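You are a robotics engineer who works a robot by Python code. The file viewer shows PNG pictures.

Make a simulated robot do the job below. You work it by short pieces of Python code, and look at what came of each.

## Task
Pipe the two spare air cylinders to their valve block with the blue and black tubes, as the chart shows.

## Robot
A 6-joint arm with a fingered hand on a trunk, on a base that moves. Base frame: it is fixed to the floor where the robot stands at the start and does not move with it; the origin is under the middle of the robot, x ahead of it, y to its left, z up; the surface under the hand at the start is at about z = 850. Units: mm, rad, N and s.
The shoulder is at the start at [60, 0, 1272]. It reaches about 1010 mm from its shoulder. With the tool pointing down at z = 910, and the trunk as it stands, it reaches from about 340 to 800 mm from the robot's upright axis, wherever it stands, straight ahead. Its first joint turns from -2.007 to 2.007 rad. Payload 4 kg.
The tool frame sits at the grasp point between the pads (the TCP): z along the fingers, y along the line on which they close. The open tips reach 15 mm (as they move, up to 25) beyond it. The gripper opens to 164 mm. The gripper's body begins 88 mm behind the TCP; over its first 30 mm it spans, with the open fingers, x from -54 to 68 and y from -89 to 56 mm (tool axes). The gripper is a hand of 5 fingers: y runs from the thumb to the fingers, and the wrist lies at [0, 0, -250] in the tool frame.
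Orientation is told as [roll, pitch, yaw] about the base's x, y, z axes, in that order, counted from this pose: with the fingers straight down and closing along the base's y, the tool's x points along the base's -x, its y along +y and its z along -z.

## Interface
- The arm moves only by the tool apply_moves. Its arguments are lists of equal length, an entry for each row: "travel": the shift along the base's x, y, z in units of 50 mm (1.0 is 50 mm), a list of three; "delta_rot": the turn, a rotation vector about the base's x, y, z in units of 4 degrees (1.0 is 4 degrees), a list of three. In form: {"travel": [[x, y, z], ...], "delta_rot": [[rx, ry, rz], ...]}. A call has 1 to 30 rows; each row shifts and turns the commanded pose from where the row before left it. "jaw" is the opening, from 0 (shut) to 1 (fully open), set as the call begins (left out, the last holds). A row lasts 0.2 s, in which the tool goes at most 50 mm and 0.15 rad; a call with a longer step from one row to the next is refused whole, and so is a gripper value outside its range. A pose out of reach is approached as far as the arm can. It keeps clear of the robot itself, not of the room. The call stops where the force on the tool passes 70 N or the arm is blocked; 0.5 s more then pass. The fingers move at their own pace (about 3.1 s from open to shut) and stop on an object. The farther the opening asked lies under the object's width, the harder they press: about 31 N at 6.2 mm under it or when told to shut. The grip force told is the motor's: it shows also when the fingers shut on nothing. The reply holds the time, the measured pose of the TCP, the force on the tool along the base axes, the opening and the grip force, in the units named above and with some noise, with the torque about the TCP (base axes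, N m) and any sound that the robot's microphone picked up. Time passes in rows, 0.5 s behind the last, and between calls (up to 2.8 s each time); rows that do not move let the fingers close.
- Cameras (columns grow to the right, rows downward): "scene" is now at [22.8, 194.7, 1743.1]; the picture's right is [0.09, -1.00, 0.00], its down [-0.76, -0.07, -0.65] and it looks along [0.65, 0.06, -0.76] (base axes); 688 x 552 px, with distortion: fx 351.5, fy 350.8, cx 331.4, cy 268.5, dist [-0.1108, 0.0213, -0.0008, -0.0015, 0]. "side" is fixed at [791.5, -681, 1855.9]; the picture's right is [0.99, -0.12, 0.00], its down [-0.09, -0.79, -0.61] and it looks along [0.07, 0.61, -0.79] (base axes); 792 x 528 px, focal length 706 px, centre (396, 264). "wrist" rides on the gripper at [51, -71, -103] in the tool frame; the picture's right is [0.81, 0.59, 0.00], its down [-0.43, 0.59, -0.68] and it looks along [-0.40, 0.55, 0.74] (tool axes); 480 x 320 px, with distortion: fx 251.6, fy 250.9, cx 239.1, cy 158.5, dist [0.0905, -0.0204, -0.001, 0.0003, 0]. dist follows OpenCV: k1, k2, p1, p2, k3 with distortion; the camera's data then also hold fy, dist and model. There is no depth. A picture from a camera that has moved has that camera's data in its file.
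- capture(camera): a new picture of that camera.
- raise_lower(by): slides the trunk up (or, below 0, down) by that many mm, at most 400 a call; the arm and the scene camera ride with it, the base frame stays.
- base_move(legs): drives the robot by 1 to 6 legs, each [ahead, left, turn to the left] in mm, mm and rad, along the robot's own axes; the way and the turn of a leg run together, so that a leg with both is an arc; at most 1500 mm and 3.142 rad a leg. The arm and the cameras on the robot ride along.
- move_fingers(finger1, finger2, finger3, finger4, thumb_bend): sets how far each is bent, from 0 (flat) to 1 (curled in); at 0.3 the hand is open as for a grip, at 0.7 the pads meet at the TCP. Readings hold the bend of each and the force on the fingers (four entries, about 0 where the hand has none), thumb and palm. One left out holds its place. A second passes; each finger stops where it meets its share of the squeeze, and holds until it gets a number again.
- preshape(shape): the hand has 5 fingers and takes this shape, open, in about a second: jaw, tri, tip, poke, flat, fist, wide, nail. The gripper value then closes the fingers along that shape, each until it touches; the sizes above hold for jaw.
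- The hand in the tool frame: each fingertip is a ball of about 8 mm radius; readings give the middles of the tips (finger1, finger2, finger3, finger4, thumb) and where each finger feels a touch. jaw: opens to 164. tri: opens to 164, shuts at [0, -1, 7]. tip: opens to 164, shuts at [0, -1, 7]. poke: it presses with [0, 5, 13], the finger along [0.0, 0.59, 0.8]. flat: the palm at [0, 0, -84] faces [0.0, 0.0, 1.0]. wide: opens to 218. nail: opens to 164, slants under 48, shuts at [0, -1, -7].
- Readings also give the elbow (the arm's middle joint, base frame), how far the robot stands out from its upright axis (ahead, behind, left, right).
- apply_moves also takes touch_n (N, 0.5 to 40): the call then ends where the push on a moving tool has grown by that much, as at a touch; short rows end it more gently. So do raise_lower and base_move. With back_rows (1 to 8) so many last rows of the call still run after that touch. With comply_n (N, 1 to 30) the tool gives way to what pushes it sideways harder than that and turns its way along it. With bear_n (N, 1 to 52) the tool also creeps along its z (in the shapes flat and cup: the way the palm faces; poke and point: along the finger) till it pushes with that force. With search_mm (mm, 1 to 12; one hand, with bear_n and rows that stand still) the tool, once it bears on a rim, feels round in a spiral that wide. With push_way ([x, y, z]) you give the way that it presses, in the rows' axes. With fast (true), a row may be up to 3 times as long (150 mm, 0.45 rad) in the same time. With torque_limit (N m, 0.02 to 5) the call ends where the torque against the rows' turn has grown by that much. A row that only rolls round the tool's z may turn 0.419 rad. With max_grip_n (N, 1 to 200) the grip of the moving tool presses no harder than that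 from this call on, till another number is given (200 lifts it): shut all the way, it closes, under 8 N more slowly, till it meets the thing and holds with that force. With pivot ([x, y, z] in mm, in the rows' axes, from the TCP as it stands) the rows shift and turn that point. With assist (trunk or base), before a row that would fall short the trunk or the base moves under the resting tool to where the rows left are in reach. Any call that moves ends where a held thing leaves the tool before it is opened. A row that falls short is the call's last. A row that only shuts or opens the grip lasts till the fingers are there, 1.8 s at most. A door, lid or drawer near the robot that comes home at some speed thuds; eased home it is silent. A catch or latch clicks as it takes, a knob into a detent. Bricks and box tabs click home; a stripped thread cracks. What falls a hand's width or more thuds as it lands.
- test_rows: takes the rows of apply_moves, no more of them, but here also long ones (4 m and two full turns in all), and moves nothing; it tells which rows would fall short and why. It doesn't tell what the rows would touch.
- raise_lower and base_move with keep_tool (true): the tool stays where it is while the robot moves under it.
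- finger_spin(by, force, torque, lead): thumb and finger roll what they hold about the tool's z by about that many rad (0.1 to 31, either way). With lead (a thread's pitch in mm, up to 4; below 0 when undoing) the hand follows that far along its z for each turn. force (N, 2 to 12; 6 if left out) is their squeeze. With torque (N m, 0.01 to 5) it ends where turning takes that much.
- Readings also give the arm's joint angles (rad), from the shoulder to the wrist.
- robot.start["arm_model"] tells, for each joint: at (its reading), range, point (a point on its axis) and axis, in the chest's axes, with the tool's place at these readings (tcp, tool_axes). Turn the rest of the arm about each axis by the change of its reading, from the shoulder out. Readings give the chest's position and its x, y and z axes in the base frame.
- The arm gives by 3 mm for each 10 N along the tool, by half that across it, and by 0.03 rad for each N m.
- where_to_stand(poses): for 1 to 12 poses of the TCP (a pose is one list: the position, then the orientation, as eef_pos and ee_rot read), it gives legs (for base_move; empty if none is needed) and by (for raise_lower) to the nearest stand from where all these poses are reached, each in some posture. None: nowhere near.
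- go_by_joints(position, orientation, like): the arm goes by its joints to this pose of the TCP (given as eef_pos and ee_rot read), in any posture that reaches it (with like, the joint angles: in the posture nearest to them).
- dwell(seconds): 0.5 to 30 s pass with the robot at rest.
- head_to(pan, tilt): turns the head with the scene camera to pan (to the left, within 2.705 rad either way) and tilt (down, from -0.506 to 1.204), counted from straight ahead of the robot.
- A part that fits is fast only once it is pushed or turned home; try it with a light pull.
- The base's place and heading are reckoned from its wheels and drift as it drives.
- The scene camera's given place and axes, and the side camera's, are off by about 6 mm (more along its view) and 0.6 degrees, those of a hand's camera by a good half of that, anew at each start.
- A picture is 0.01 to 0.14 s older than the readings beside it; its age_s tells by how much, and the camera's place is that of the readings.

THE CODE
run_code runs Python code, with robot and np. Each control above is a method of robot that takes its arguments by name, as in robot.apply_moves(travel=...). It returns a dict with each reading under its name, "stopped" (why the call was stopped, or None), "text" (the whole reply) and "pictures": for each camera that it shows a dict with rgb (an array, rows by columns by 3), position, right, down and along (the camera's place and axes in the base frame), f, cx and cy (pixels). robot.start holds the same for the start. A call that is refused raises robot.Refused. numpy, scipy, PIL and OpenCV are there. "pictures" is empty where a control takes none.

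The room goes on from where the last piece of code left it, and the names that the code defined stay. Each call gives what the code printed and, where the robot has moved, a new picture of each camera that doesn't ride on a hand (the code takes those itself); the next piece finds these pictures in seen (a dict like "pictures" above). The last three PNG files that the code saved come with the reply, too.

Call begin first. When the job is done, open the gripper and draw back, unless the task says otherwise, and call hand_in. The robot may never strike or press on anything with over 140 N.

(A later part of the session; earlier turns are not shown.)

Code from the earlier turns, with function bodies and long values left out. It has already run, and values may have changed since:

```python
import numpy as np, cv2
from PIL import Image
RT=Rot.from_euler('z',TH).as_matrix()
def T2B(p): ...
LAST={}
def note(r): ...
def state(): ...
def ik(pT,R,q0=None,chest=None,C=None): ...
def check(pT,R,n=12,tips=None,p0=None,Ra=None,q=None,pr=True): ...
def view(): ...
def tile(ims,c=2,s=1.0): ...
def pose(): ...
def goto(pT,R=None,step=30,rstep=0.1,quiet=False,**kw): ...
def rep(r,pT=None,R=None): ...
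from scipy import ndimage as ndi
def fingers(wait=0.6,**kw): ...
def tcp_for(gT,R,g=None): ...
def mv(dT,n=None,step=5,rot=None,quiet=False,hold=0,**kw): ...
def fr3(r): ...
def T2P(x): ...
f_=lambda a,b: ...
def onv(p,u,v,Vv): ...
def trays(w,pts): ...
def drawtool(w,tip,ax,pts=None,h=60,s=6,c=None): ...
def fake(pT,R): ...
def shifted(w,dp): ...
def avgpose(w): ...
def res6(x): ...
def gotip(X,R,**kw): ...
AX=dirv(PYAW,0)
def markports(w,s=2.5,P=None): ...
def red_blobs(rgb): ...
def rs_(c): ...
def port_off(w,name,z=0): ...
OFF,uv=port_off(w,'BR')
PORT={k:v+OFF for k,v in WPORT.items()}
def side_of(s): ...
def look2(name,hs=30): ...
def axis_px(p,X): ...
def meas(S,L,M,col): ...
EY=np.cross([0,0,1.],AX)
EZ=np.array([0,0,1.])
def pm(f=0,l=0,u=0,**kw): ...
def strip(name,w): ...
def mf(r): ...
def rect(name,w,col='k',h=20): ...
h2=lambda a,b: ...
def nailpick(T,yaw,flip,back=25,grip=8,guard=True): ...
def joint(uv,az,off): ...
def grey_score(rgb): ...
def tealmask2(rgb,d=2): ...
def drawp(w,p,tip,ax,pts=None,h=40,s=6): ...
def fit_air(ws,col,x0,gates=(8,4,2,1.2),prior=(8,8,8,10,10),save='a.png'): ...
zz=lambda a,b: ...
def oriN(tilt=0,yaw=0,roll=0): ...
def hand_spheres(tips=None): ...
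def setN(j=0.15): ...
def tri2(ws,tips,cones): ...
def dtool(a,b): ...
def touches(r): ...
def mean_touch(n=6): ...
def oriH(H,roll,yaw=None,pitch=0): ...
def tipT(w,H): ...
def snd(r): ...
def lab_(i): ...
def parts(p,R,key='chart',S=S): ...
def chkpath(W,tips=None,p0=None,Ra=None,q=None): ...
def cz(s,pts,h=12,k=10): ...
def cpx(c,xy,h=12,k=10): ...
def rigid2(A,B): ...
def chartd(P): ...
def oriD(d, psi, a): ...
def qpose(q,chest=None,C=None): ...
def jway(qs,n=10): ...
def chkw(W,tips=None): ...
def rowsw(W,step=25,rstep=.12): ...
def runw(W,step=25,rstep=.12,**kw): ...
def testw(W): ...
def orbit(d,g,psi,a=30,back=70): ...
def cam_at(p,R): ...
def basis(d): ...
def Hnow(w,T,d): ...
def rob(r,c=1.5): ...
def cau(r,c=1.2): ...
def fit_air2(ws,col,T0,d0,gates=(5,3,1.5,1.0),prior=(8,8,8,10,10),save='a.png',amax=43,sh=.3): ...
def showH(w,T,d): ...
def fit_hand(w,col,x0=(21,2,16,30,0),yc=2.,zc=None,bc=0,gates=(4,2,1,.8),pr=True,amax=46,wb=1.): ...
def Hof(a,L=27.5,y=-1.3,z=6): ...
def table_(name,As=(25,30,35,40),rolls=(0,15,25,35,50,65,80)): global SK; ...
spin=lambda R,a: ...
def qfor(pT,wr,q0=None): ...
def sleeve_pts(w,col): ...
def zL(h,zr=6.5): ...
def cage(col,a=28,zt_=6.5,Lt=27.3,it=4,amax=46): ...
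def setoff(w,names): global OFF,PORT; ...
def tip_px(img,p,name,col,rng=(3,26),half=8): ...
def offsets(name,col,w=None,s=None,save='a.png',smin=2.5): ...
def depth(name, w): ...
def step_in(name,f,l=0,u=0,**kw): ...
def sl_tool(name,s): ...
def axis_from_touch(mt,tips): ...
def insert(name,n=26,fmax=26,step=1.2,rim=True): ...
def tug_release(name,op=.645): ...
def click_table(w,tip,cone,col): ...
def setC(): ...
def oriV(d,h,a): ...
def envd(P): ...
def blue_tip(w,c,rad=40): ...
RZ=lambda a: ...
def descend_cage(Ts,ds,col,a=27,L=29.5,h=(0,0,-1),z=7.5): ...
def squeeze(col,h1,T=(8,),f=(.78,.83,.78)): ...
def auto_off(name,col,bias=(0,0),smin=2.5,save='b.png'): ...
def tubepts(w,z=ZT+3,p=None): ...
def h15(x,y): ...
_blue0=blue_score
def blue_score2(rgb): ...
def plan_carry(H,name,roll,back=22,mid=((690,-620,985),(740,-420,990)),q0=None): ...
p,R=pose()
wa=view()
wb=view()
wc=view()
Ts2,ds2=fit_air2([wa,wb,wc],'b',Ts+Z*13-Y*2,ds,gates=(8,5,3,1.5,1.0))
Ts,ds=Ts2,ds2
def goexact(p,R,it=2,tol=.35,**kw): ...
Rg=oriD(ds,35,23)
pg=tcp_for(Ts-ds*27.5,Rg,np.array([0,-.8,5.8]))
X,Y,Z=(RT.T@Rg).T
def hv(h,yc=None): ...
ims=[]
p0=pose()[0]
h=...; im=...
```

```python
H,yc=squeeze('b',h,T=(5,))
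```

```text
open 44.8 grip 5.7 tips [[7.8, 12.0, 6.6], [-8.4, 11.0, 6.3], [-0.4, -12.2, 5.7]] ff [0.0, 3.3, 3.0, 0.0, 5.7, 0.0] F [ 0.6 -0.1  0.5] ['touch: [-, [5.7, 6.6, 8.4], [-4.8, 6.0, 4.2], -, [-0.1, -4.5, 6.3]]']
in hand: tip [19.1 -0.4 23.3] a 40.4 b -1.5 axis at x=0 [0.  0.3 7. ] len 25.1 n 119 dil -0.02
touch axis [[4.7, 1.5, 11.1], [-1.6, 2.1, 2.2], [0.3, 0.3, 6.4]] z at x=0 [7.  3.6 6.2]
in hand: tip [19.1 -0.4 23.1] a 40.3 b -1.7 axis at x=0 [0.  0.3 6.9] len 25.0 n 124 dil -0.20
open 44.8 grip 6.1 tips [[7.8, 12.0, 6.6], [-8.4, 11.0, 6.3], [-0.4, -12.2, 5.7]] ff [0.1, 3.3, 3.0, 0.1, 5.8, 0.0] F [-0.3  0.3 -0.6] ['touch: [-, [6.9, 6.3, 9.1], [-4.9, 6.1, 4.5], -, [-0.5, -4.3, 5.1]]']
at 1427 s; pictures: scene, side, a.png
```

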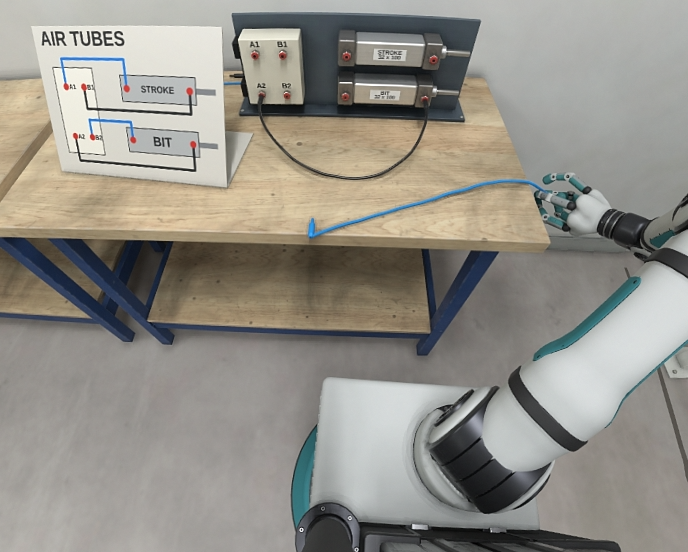

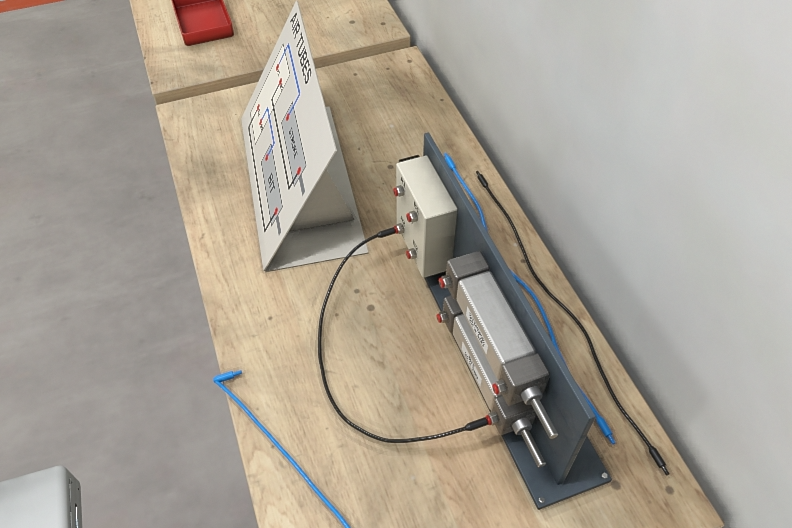

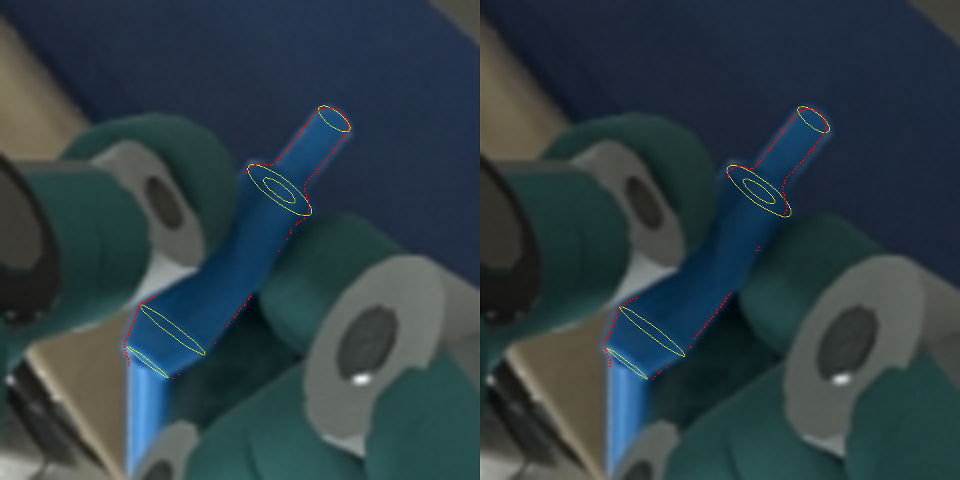

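```python
blue_score=_blue0
p,R,Rp,pe=plan_carry(H,'BC',25,back=20)
qe,e=ik(pe,Rp,[-.25,.35,0,1.65,.45,.4,1.65]);print(qe.round(2),e)
q1,e=ik(p+[-10,-15,110],R)
q2=qfor([700,-560,985],(.55,1.0,2.3),q1);q3=qfor([750,-350,975],(.45,.65,1.8),q1)
W=[(p+[-10,-15,110],R)]+jway([q1,q2,q3,qe])
if chkw(W): r=runw(W,step=20,rstep=.1)
fr3(r);w=view();H,im=fit_hand(w,'b',x0=H,yc=yc,gates=(4,2,1.5,.8),wb=.4);Image.fromarray(im).save('a.png');Image.fromarray(markports(w,2)).save('b.png');print(port_off(w,'BC'),OFF)
```

```text
[-0.26  0.31  0.    1.72  0.45  0.36  1.63] 1.418004736934545e-13
way {'table': 34, 'panel': 45, 'fit': 55, 'chart': 193, 'wall': 327} ikerr 0.0 margin 0.16 min|q5| 0.36 qend [-0.26  0.31  0.    1.72  0.45  0.36  1.63]
at [ 844.6 -250.1  927.7] F [ 1.   0.2 -0.4] err [ 0.8  0.9 -1.3] rot 0.13deg q [-0.26  0.3   0.    1.73  0.48  0.36  1.6 ] 
open 44.8 grip 6.3 tips [[7.0, 11.0, 6.3], [-6.8, 10.4, 5.9], [-0.4, -12.2, 5.7]] ff [0.0, 3.3, 3.2, 0.0, 5.4, 0.1] F [ 1.   0.2 -0.4] ['touch: [-, [5.4, 6.3, 9.1], [-4.6, 5.9, 4.1], -, [-0.8, -4.2, 7.7]]']
in hand: tip [16.9  0.5 27.3] a 49.5 b -0.2 axis at x=0 [0.  0.6 7.5] len 26.0 n 139 dil -0.48
(array([-3.47,  6.04,  0.  ]), array([293.5 ,  84.82])) [-4.3   6.04  0.  ]
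at 1438 s; pictures: scene, side, a.png, b.png
```

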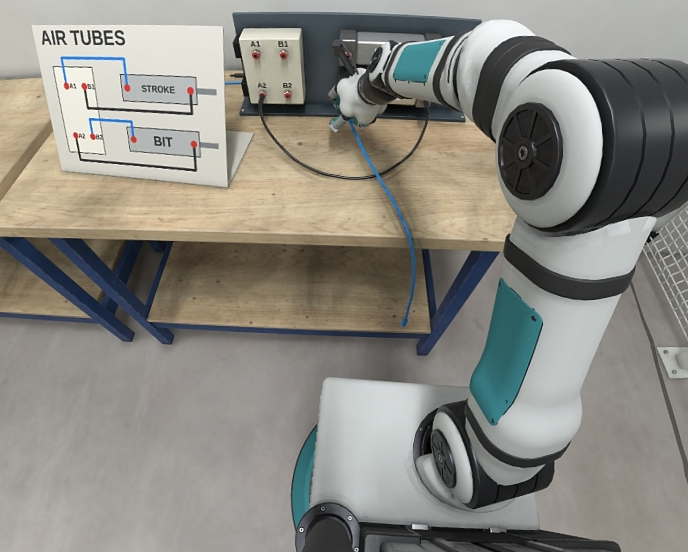

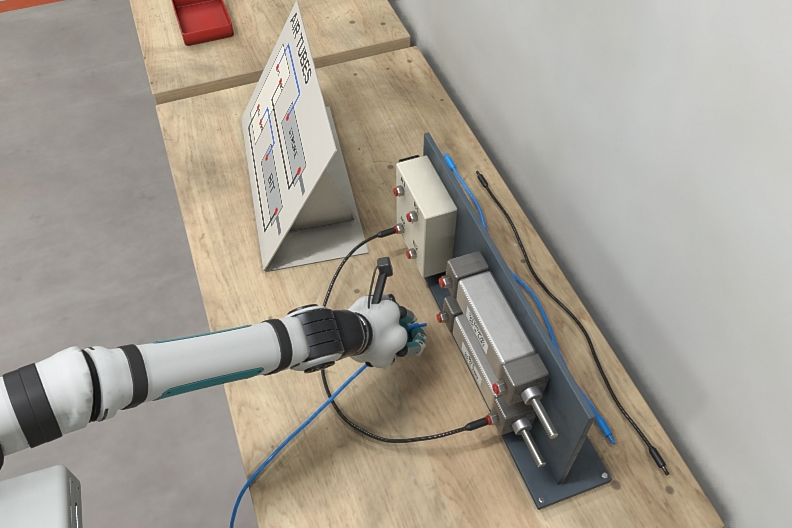

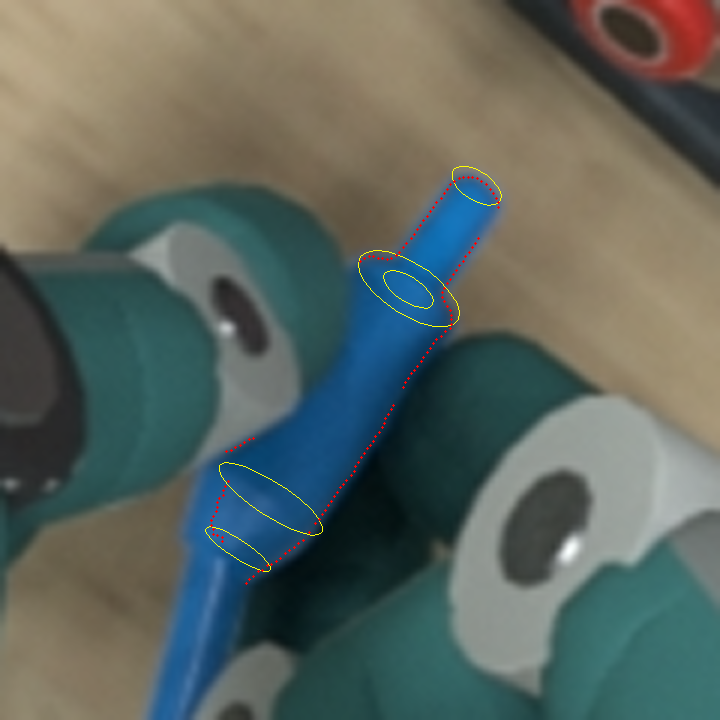

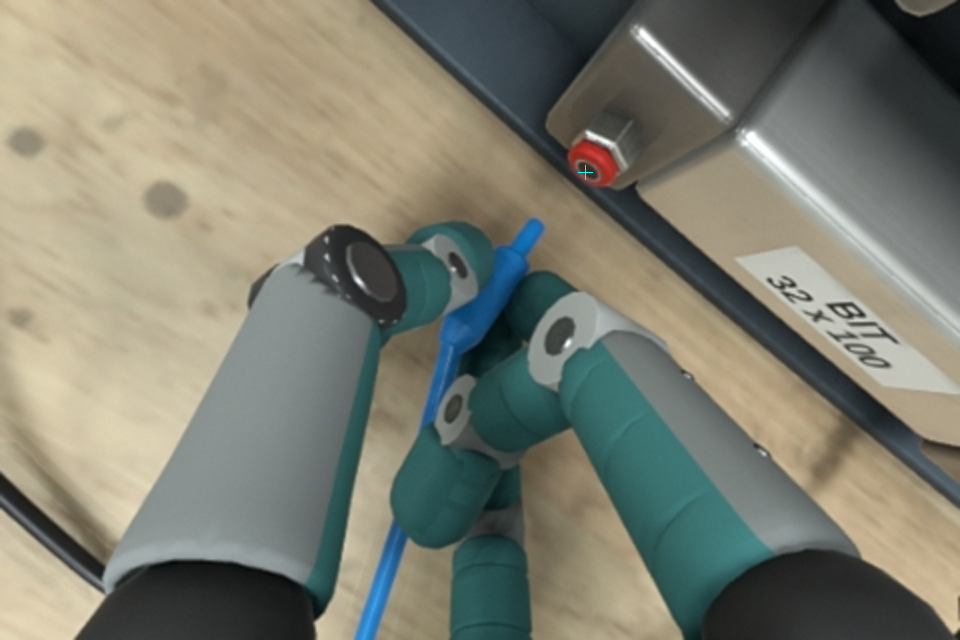

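```python
def blue_score3(rgb):
    a=rgb.astype(float);s=a[...,2]-a[...,0];g=ndi.gaussian_filter(s,.5)
    hi=ndi.maximum_filter(g,7);lo=ndi.minimum_filter(g,7)
    return s-np.maximum(0.5*(hi+lo),25)
blue_score=blue_score3
r=note(robot.raise_lower(by=-70,keep_tool=True));rep(r)
w=view();H,im=fit_hand(w,'b',x0=H,yc=yc,gates=(4,2,1.5,.8),wb=.4);Image.fromarray(im).save('a.png');fr3(LAST)
Rp=oriH(H,25);check(tcp_for(PORT['BC']-AX*8,Rp,H[:3]),Rp);check(tcp_for(PORT['BC']+AX*10,Rp,H[:3]),Rp)
```

```text
at [ 843.8 -251.6  928.3] F [-0.3 -0.4  0.9] q [-0.26  0.25  0.    1.63  0.34  0.51  1.75] 
in hand: tip [16.9  0.2 27.6] a 50.2 b -0.8 axis at x=0 [0.  0.6 7.4] len 26.4 n 136 dil -0.69
open 44.8 grip 5.4 tips [[7.0, 11.0, 6.3], [-6.8, 10.4, 5.9], [-0.4, -12.2, 5.7]] ff [0.0, 3.2, 3.2, 0.0, 5.4, 0.0] F [ 0.1 -0.   0.1] ['touch: [-, [5.2, 5.9, 6.8], [-5.4, 5.9, 4.9], -, [-1.1, -6.2, 6.5]]']
  chk {'table': 45, 'panel': 36, 'fit': 54, 'chart': 190, 'wall': 318} ikerr 0.0 margin 0.54 j1 min|q5| 0.25 qend [-0.29  0.22  0.    1.73  0.24  0.25  1.84]
  chk {'table': 45, 'panel': 18, 'fit': 41, 'chart': 190, 'wall': 300} ikerr 0.0 margin 0.57 j1 min|q5| 0.26 qend [-0.29  0.27  0.    1.67  0.26  0.26  1.82]
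at 1441 s; pictures: scene, side, a.png
```

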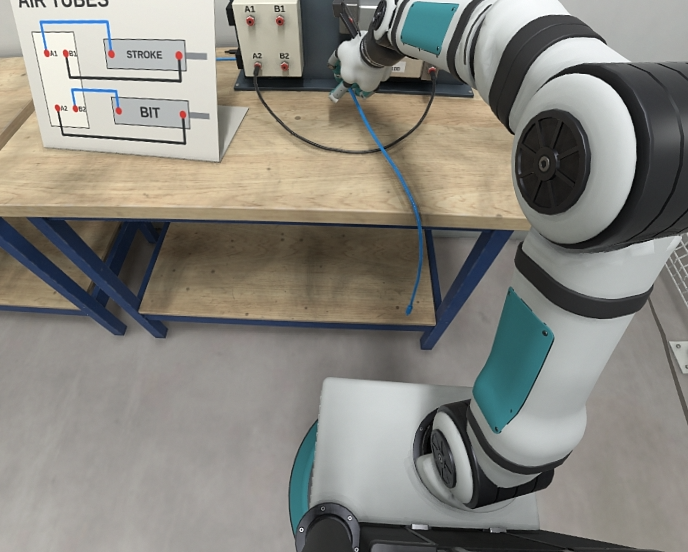

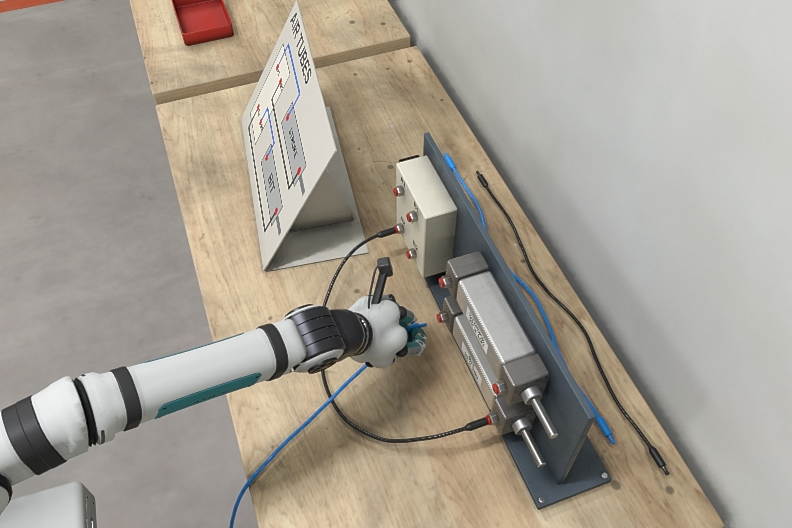

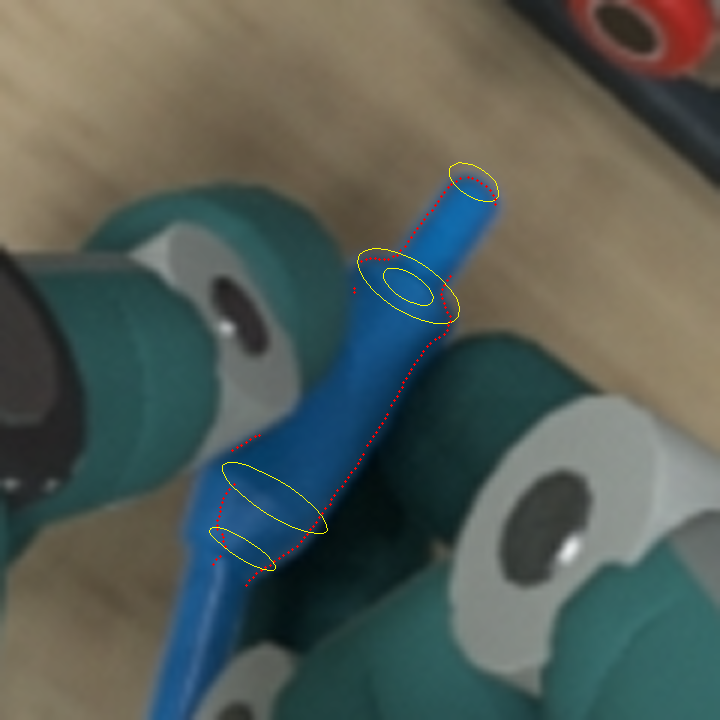

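```python
def blue_score4(rgb):
    a=rgb.astype(float);return np.minimum(a[...,2]-a[...,0]-32,(a[...,2]-a[...,1]-14)*2)
blue_score=blue_score4
ims=[]
for a0 in (40,48):
    H1,im=fit_hand(w,'b',x0=Hof(a0,26,0,7),yc=yc,gates=(6,4,2,1.5,.8),wb=.4);ims.append(im)
tile(ims,2).save('a.png')
```

```text
in hand: tip [16.6  0.3 25.5] a 46.5 b -0.1 axis at x=0 [0.  0.4 8. ] len 24.1 n 123 dil 0.26
in hand: tip [16.6  0.3 25.5] a 46.5 b -0.1 axis at x=0 [0.  0.3 8. ] len 24.1 n 123 dil 0.27
at 1441 s; pictures: a.png
```

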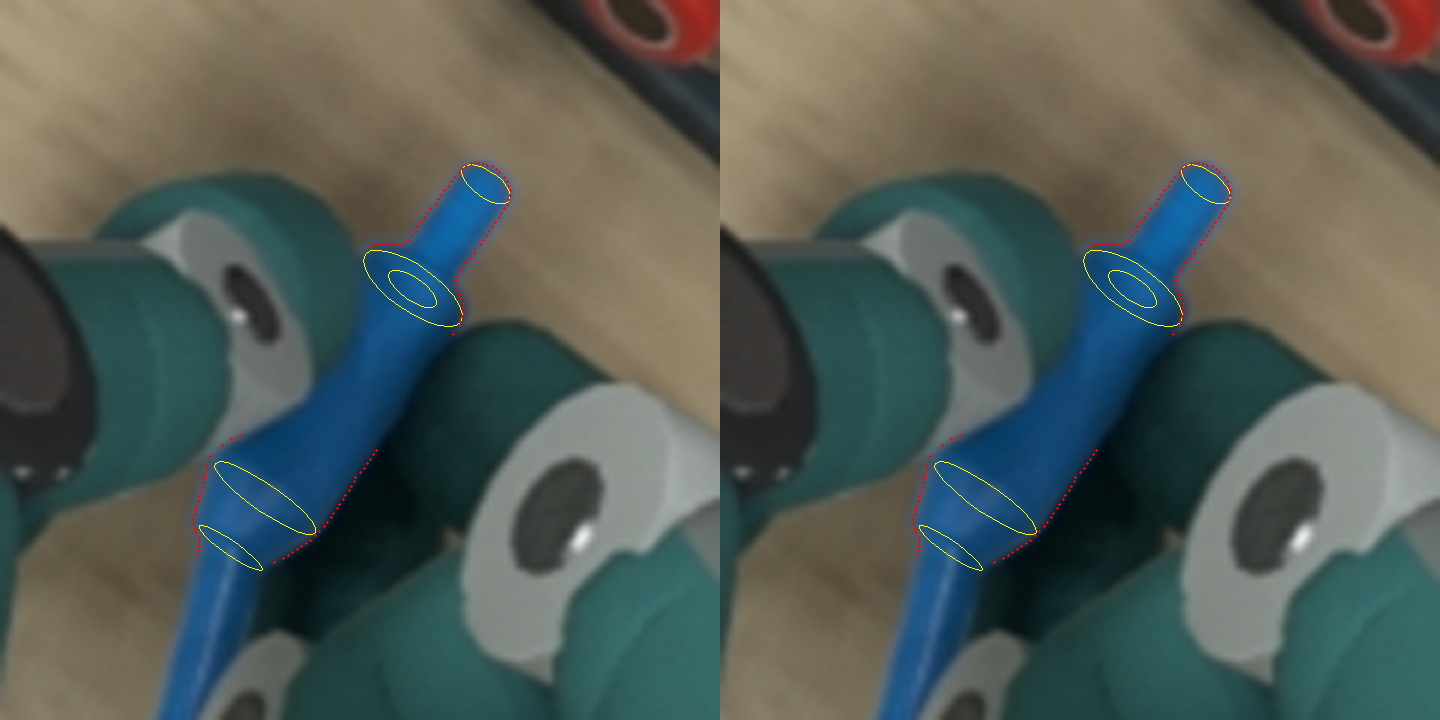

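```python
H=H1;Rp=oriH(H,25,pitch=-1.5);SK=[PORT['BC']]
r=gotip(PORT['BC']-AX*14,Rp,step=4,rstep=.04);r=gotip(PORT['BC']-AX*5.5,Rp,step=3,quiet=True)
o=auto_off('BC','b',bias=(0,.5));print(o);w,s=look2('BC');fr3(LAST)
```

```text
at [ 849.8 -251.6  929.2] F [-0.4 -1.1 -0.8] err [ 0.2 -0.6 -0.7] rot 0.24deg q [-0.27  0.23  0.    1.68  0.32  0.39  1.76] 
  gap 5.8 lat -2.08 ang 0.1 n 37 J(left,up) [-0.99  0.17]
  gap 5.2 lat -0.25 ang 4.4 n 37 J(left,up) [-0.86 -0.51]
  tip offset (left,up): [ 1.7 -2.4]
(array([ 1.84, -1.61]), np.float64(5.25))
open 44.8 grip 5.8 tips [[7.0, 11.0, 6.3], [-6.8, 10.4, 5.9], [-0.4, -12.2, 5.7]] ff [0.0, 3.4, 3.3, 0.0, 5.4, 0.0] F [-0.1  0.4  0. ] ['touch: [-, [5.7, 6.1, 7.7], [-5.5, 5.4, 4.5], -, [-1.7, -4.6, 6.7]]']
at 1444 s; pictures: scene, side, b.png, a.png
```

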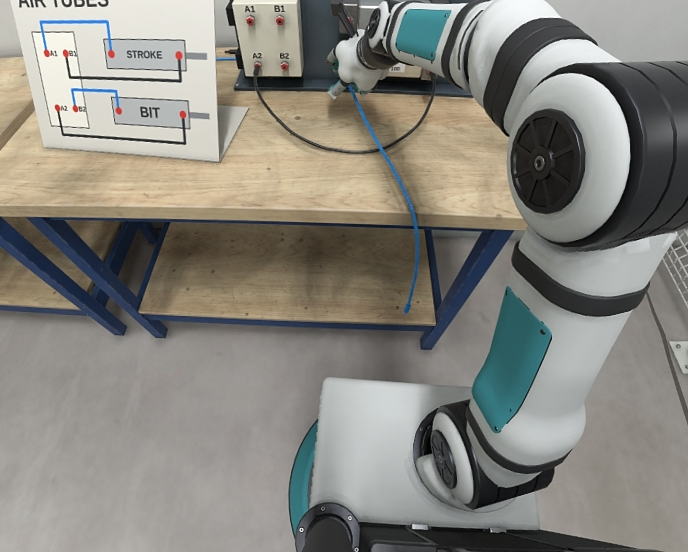

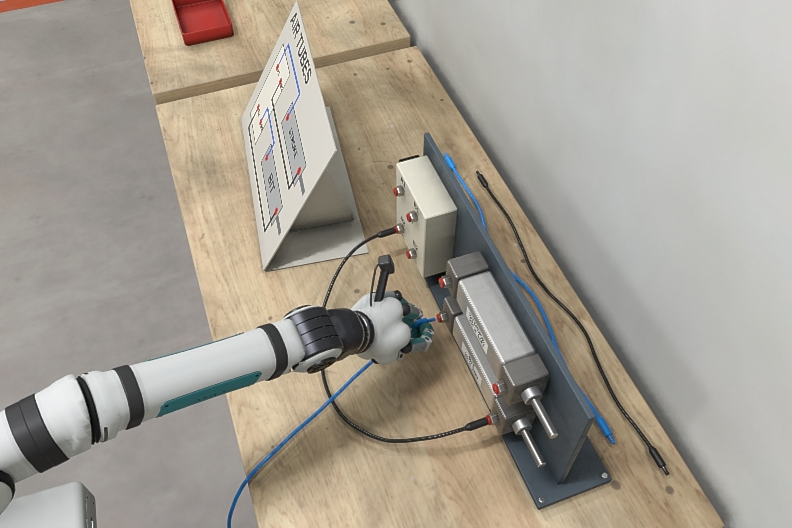

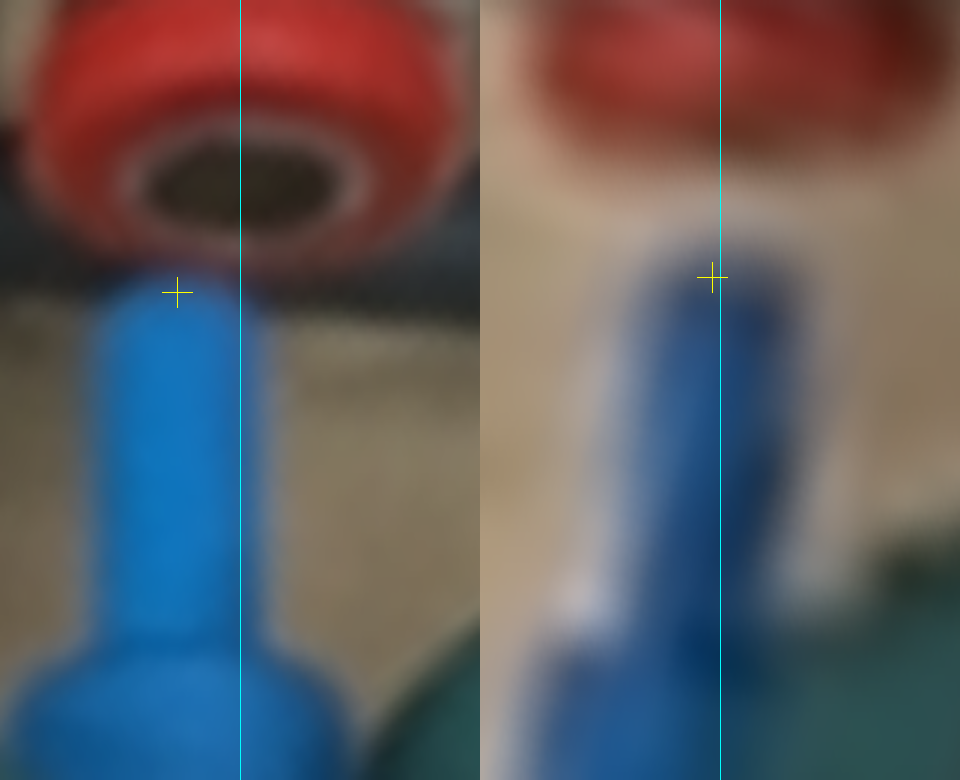

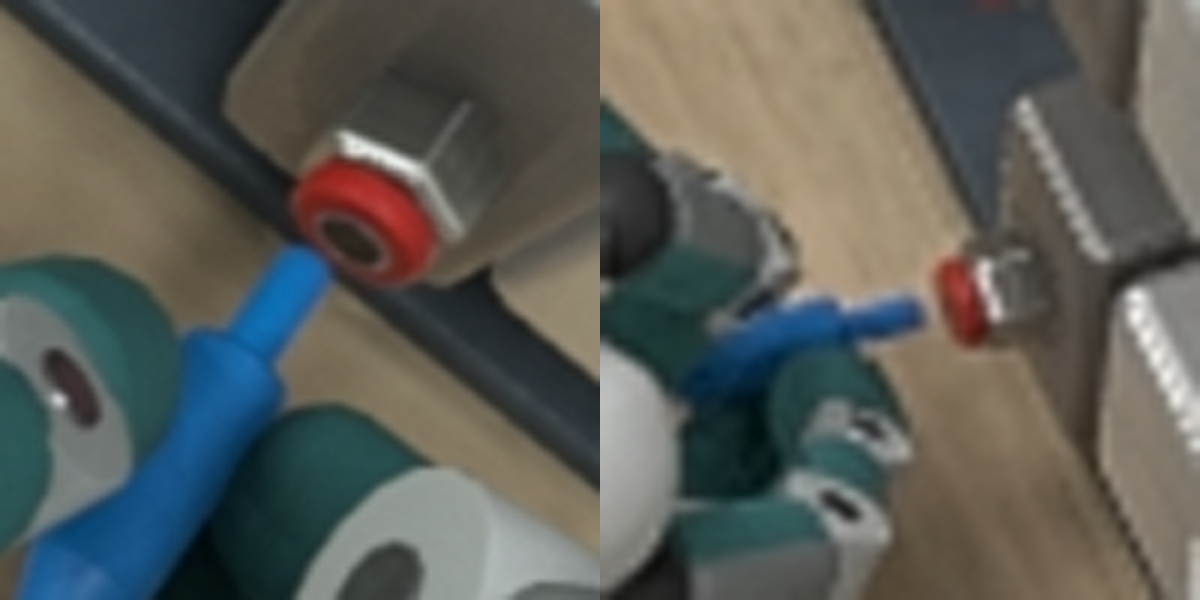

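```python
def align(name,col,bias=(0,0),gap=3.2,n=5,tol=.35):
    for i in range(n):
        o=auto_off(name,col,bias=bias,smin=2.5)
        if o is None: print('no fit');return None
        (l,u),g=o;print('off %.2f %.2f gap %.1f'%(l,u,g))
        if abs(l)<tol and abs(u)<tol*1.6 and g<gap+1: return o
        k=.9 if np.hypot(l,u)>1 else .7
        pm(np.clip(g-gap,0,3),-l*k,-u*k,hold=3,quiet=True)
    return o
piv=T2B(tipT(view(),H)-pose()[0])
r=note(robot.apply_moves(travel=[[0,0,0]]*4,delta_rot=[(T2B(-EY*3.5)/2/4).tolist()]*2+[[0,0,0]]*2,pivot=piv.tolist()))
o=align('BC','b',bias=(0,.5),gap=3.8);w,s=look2('BC');fr3(LAST)
```

```text
gap 6.2 lat -0.51 ang 0.6 n 37 J(left,up) [-0.99  0.17]
  gap 4.2 lat 1.87 ang 1.8 n 37 J(left,up) [-0.86 -0.51]
  tip offset (left,up): [-0.1 -3.5]
off 0.05 -2.74 gap 4.2
  gap 3.0 lat -0.55 ang 0.7 n 37 J(left,up) [-0.99  0.17]
  gap 2.8 lat -0.32 ang 2.6 n 37 J(left,up) [-0.86 -0.51]
  tip offset (left,up): [ 0.5 -0.2]
off 0.64 0.51 gap 2.8
  gap 3.5 lat 0.70 ang 0.9 n 37 J(left,up) [-0.99  0.16]
  gap 2.5 lat 0.75 ang 1.4 n 37 J(left,up) [-0.86 -0.51]
  tip offset (left,up): [-0.7 -0.2]
off -0.62 0.55 gap 2.5
  gap 5.2 lat -0.39 ang 0.7 n 37 J(left,up) [-0.99  0.17]
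  gap 4.0 lat 0.82 ang 1.7 n 37 J(left,up) [-0.86 -0.51]
  tip offset (left,up): [ 0.1 -1.7]
off 0.23 -0.99 gap 4.0
  gap 4.2 lat 0.07 ang 1.0 n 37 J(left,up) [-0.99  0.17]
  gap 3.5 lat 0.10 ang 2.9 n 37 J(left,up) [-0.86 -0.51]
  tip offset (left,up): [-0.1 -0.1]
off 0.05 0.70 gap 3.5
open 44.8 grip 5.5 tips [[7.0, 11.0, 6.3], [-6.8, 10.4, 5.9], [-0.4, -12.2, 5.7]] ff [0.0, 3.2, 3.2, 0.0, 5.4, 0.1] F [-0.4 -0.6 -0.1] ['touch: [-, [5.0, 5.8, 8.5], [-4.9, 6.0, 5.3], -, [-0.4, -5.5, 7.7]]']
at 1453 s; pictures: scene, side, b.png, a.png
```

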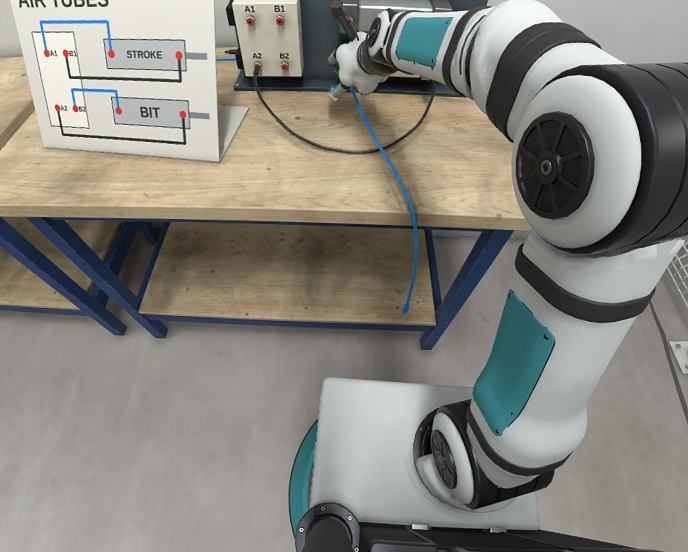

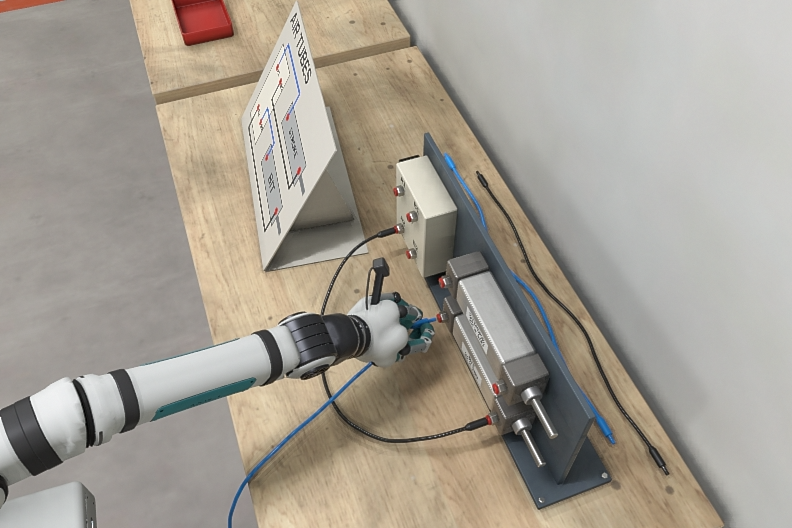

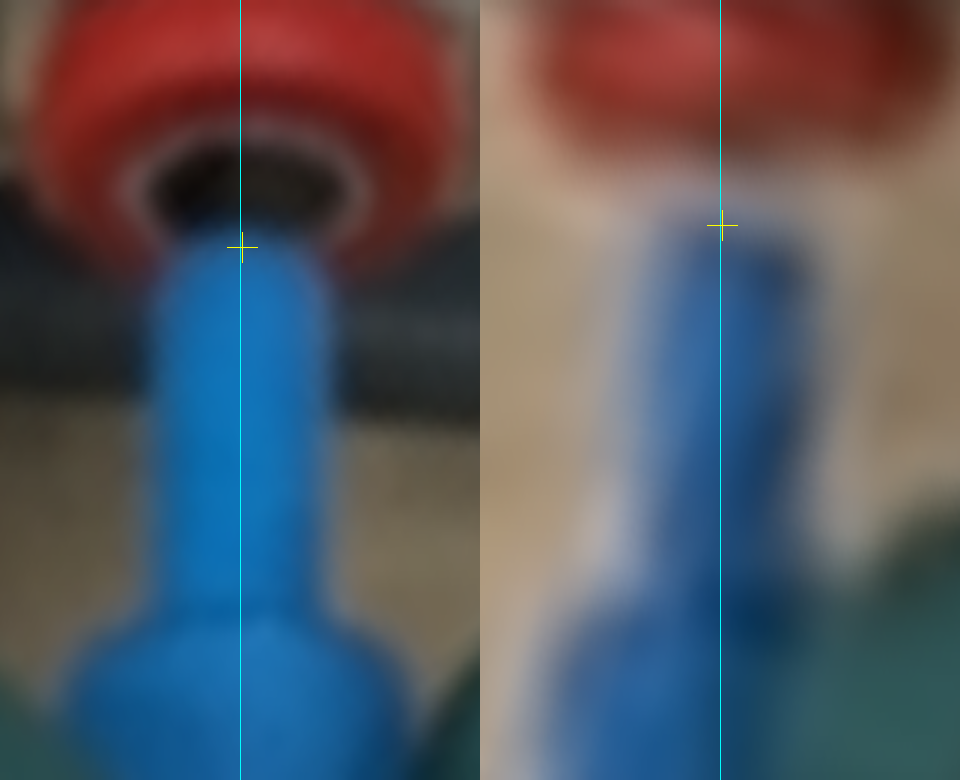

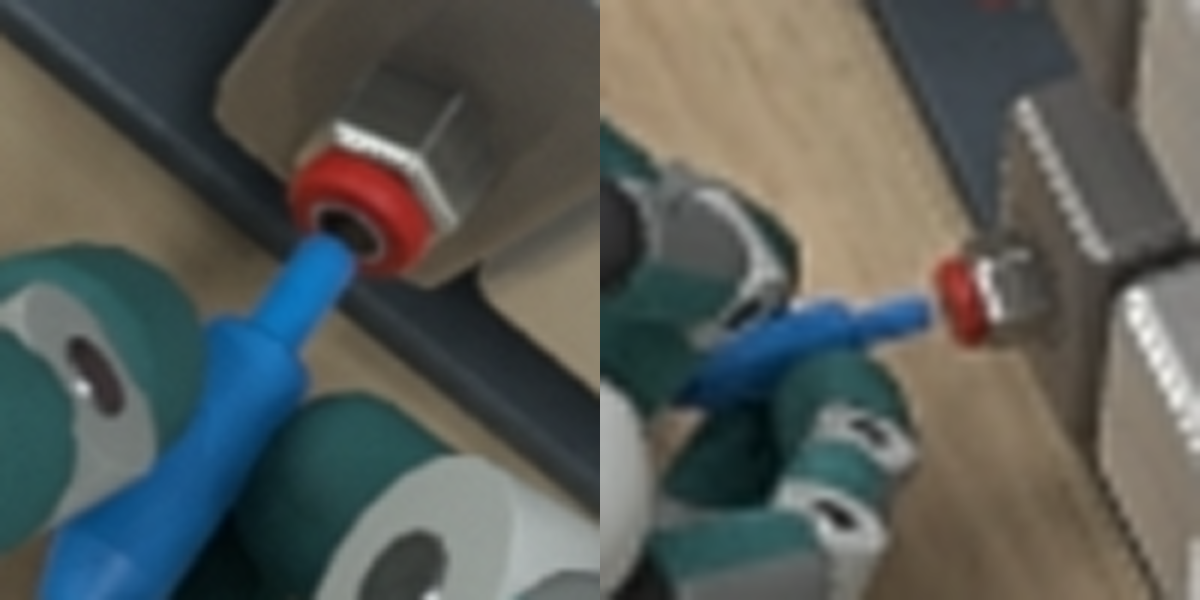

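```python
o=auto_off('BC','b',bias=(0,.3));print(o)
ims=[];(l,u),g=o
for i in range(12):
    r,im,d=step_in('BC',1.2,-l*.5*(i==0),-u*.4*(i==0));ims.append(im);F=mf(r)
    if F[0]<-3 and d<1.5 or F[0]<-6.5 or np.hypot(*F[1:])>3.5: break
tile(ims[-10:],5).save('a.png');fr3(r)
```

```text
gap 4.2 lat -0.01 ang 0.7 n 37 J(left,up) [-0.99  0.17]
  gap 3.5 lat 0.09 ang 2.8 n 37 J(left,up) [-0.86 -0.51]
  tip offset (left,up): [-0.  -0.2]
(array([0.07, 0.3 ]), np.float64(3.5))
f 1.2 depth -6.0 F [ 0.4 -0.6 -0.2] ff [0.1, 3.2, 3.2, 0.0, 5.4]  
f 1.2 depth -3.9 F [-0.3 -0.1 -0.4] ff [0.0, 3.2, 3.4, 0.0, 5.3]  
f 1.2 depth -2.6 F [-0.3 -0.2 -0.6] ff [0.0, 3.2, 3.4, 0.1, 5.4]  
f 1.2 depth -1.5 F [-0.6 -0.2  0. ] ff [0.1, 3.3, 3.3, 0.1, 5.4]  
f 1.2 depth -0.4 F [-0.7 -0.4 -0.6] ff [0.1, 3.6, 3.2, 0.0, 5.3]  
f 1.2 depth 1.0 F [-3.  -0.8 -0.2] ff [0.0, 4.3, 3.3, 0.1, 5.4]  
f 1.2 depth 1.7 F [-3.7 -0.3  0. ] ff [0.0, 4.2, 3.5, 0.0, 5.8]  
f 1.2 depth 2.6 F [-4.9 -0.2  0.2] ff [0.0, 3.9, 3.8, 0.0, 6.1]  
f 1.2 depth 2.7 F [-5.1  0.   0.3] ff [0.1, 3.8, 3.9, 0.0, 6.3]  
f 1.2 depth 4.5 F [-6.5 -0.4  0. ] ff [0.0, 4.3, 4.1, 0.1, 6.1]  
f 1.2 depth 5.0 F [-6.3 -1.  -0. ] ff [0.1, 4.8, 4.0, 0.0, 6.1]  
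f 1.2 depth 7.4 F [-5.7 -0.2 -0.3] ff [0.0, 4.5, 4.2, 0.0, 6.2]  
open 44.8 grip 7.2 tips [[5.8, 10.5, 6.1], [-9.2, 10.5, 6.1], [-0.4, -12.2, 5.7]] ff [0.0, 4.5, 4.2, 0.0, 6.2, 0.0] F [-5.9 -1.2  0.9] ['touch: [-, [2.6, 5.6, 7.7], [-5.3, 5.7, 5.3], -, [-1.5, -6.0, 7.7]]']
at 1465 s; pictures: scene, side, b.png, a.png
```

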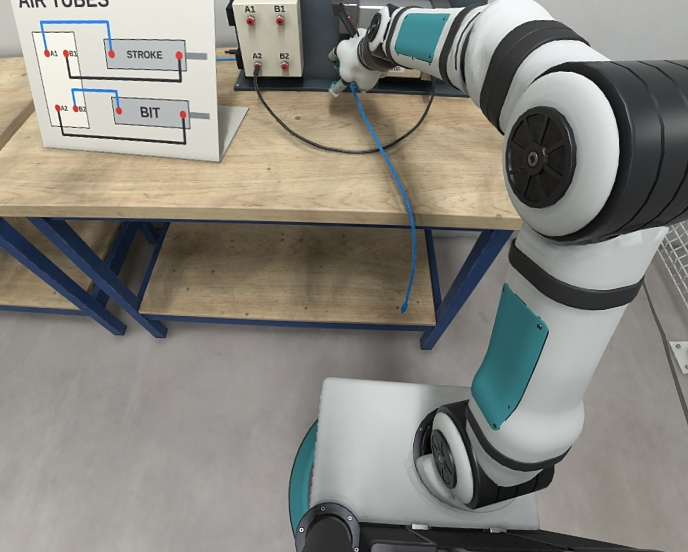

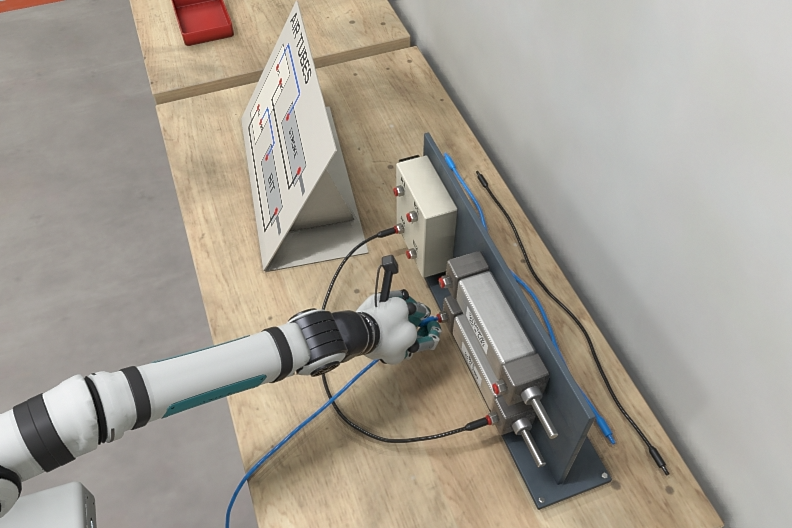

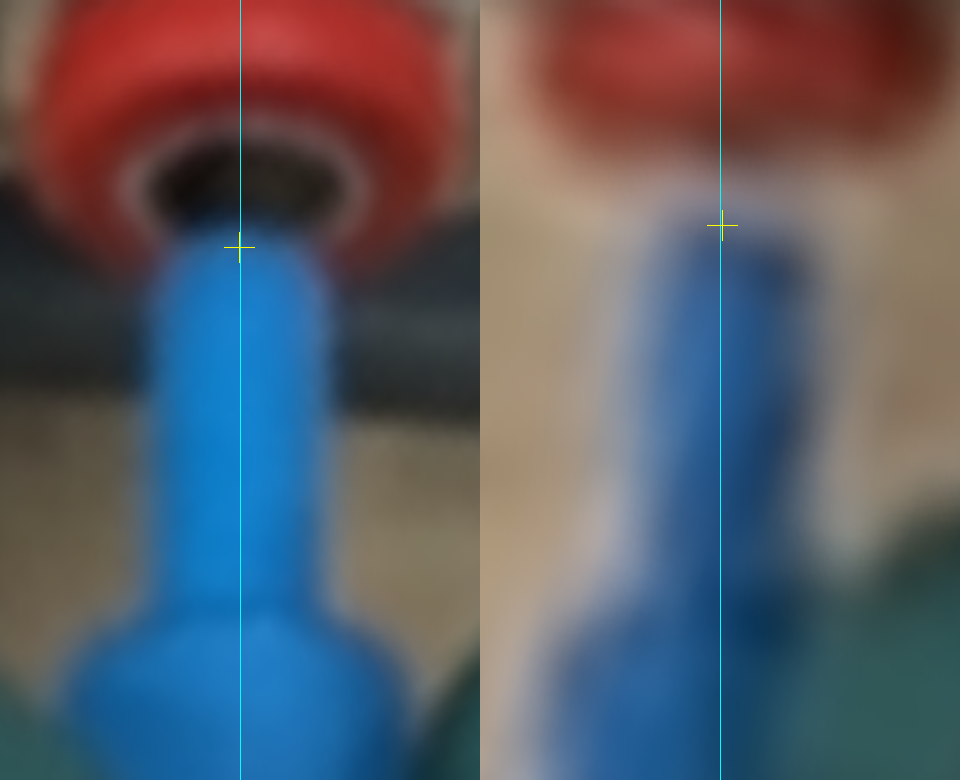

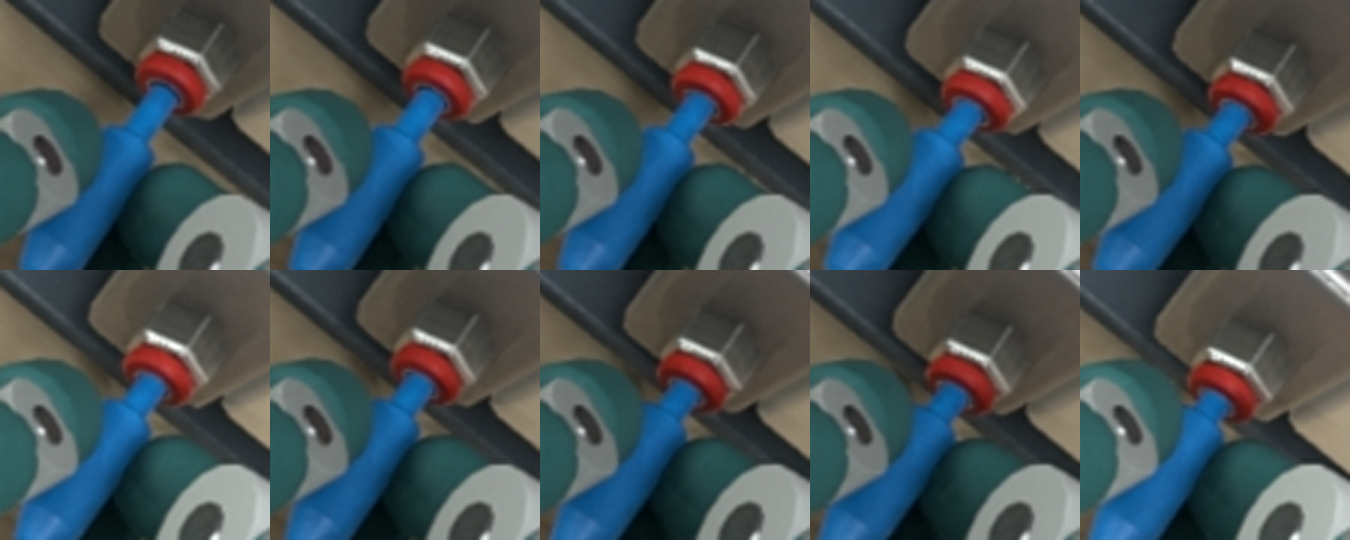

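```python
ims=[]
for i in range(3):
    r,im,d=step_in('BC',1.0);ims.append(im)
    if mf(r)[0]<-7.8: break
r,im,d=step_in('BC',-1.8);ims.append(im)
w=view();H2,im2=fit_hand(w,'b',x0=H,yc=yc,gates=(3,2,1.5,.8),wb=.4);print('tip depth by fit',(tipT(w,H2)-PORT['BC'])@np.array([AX,EY,EZ]).T)
tile(ims,5).save('a.png');Image.fromarray(im2).save('b.png')
```

```text
f 1.0 depth 7.2 F [-5.6 -1.1  0.8] ff [0.0, 4.8, 4.2, 0.1, 6.4]  
f 1.0 depth 7.8 F [-7.  -0.9  0.4] ff [0.0, 5.5, 4.1, 0.0, 6.5]  
f 1.0 depth 7.9 F [-7.4 -1.9  0.5] ff [0.1, 5.6, 4.2, 0.0, 6.2]  
f -1.8 depth 7.8 F [-6.2 -1.   0.3] ff [0.1, 4.9, 4.2, 0.0, 6.4]  
in hand: tip [14.   0.5 23.7] a 45.8 b 0.3 axis at x=0 [0.  0.4 9.4] len 20.0 n 77 dil 0.43
tip depth by fit [ 6.7  -0.53  1.28]
at 1469 s; pictures: scene, side, a.png, b.png
```

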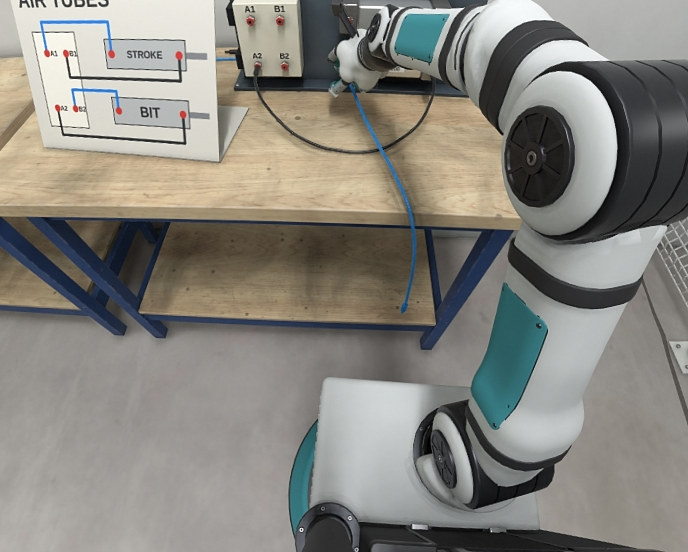

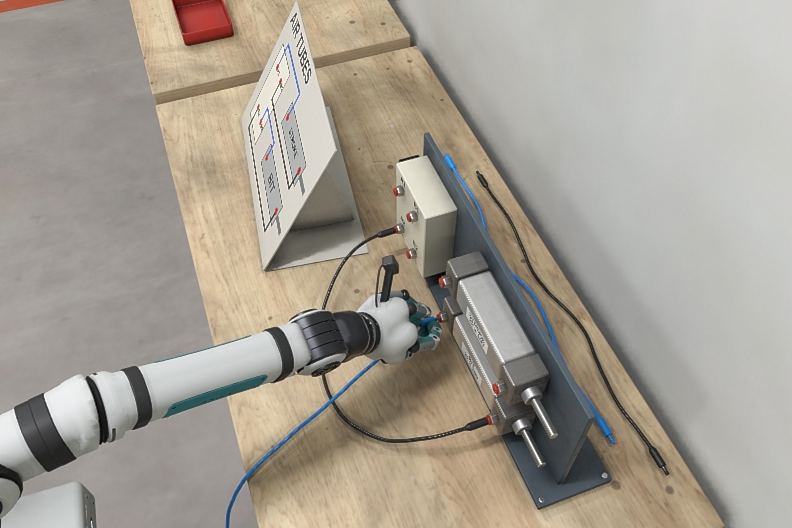

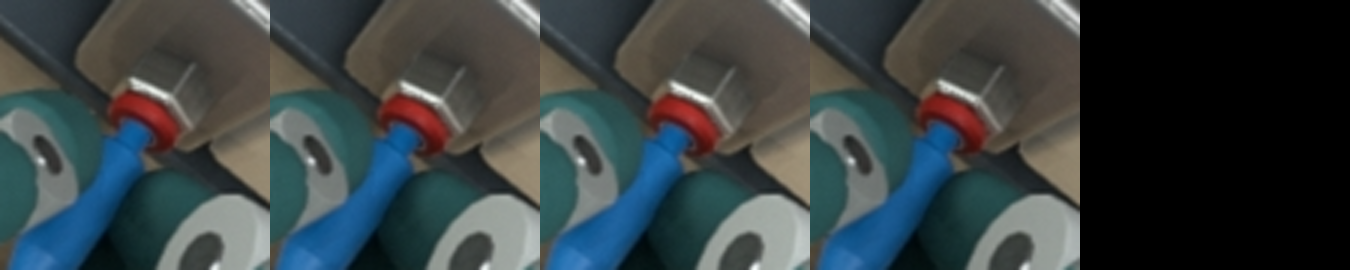

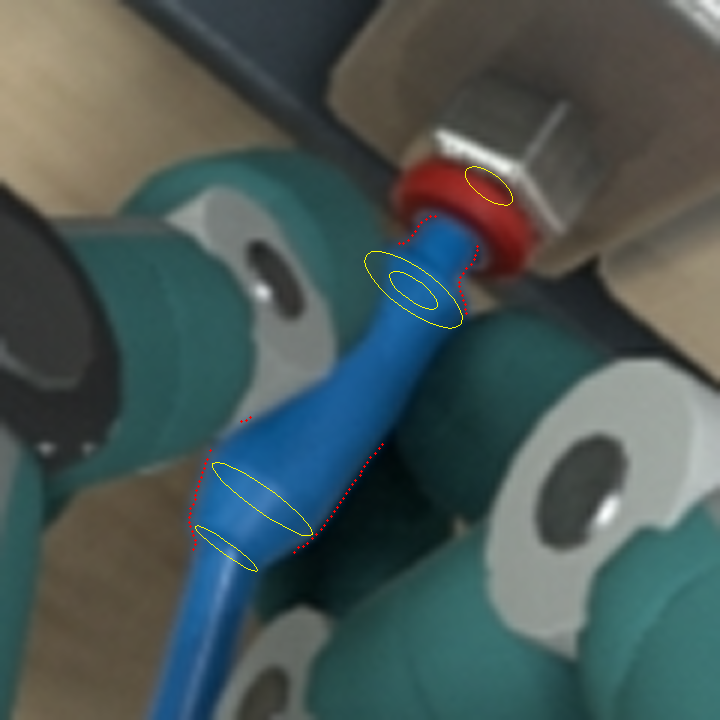

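```python
H=H2;ims=[]
for i in range(7):
    r,im,d=step_in('BC',-1.0);ims.append(im)
    if mf(r)[0]>1.5: break
tile(ims,7).save('a.png');w=view();H2,im2=fit_hand(w,'b',x0=H,yc=yc,gates=(3,2,1.5,.8),wb=.4);print('tip depth by fit',(tipT(w,H2)-PORT['BC'])@np.array([AX,EY,EZ]).T)
```

```text
f -1.0 depth 4.2 F [-3.6 -0.1  0.5] ff [0.0, 4.8, 4.0, 0.0, 6.3]  
f -1.0 depth 3.9 F [-3.2 -0.3 -0.1] ff [0.0, 4.8, 4.0, 0.0, 6.1]  
f -1.0 depth 3.6 F [-1.1 -0.5  0.2] ff [0.1, 4.4, 3.7, 0.1, 6.0]  
f -1.0 depth 2.6 F [ 2.8 -0.6 -0. ] ff [0.0, 4.3, 3.1, 0.0, 5.0]  
in hand: tip [15.3  0.2 24.7] a 46.0 b -0.4 axis at x=0 [0.  0.4 8.9] len 22.0 n 88 dil 0.43
tip depth by fit [5.96 0.86 3.16]
at 1472 s; pictures: scene, side, a.png
```

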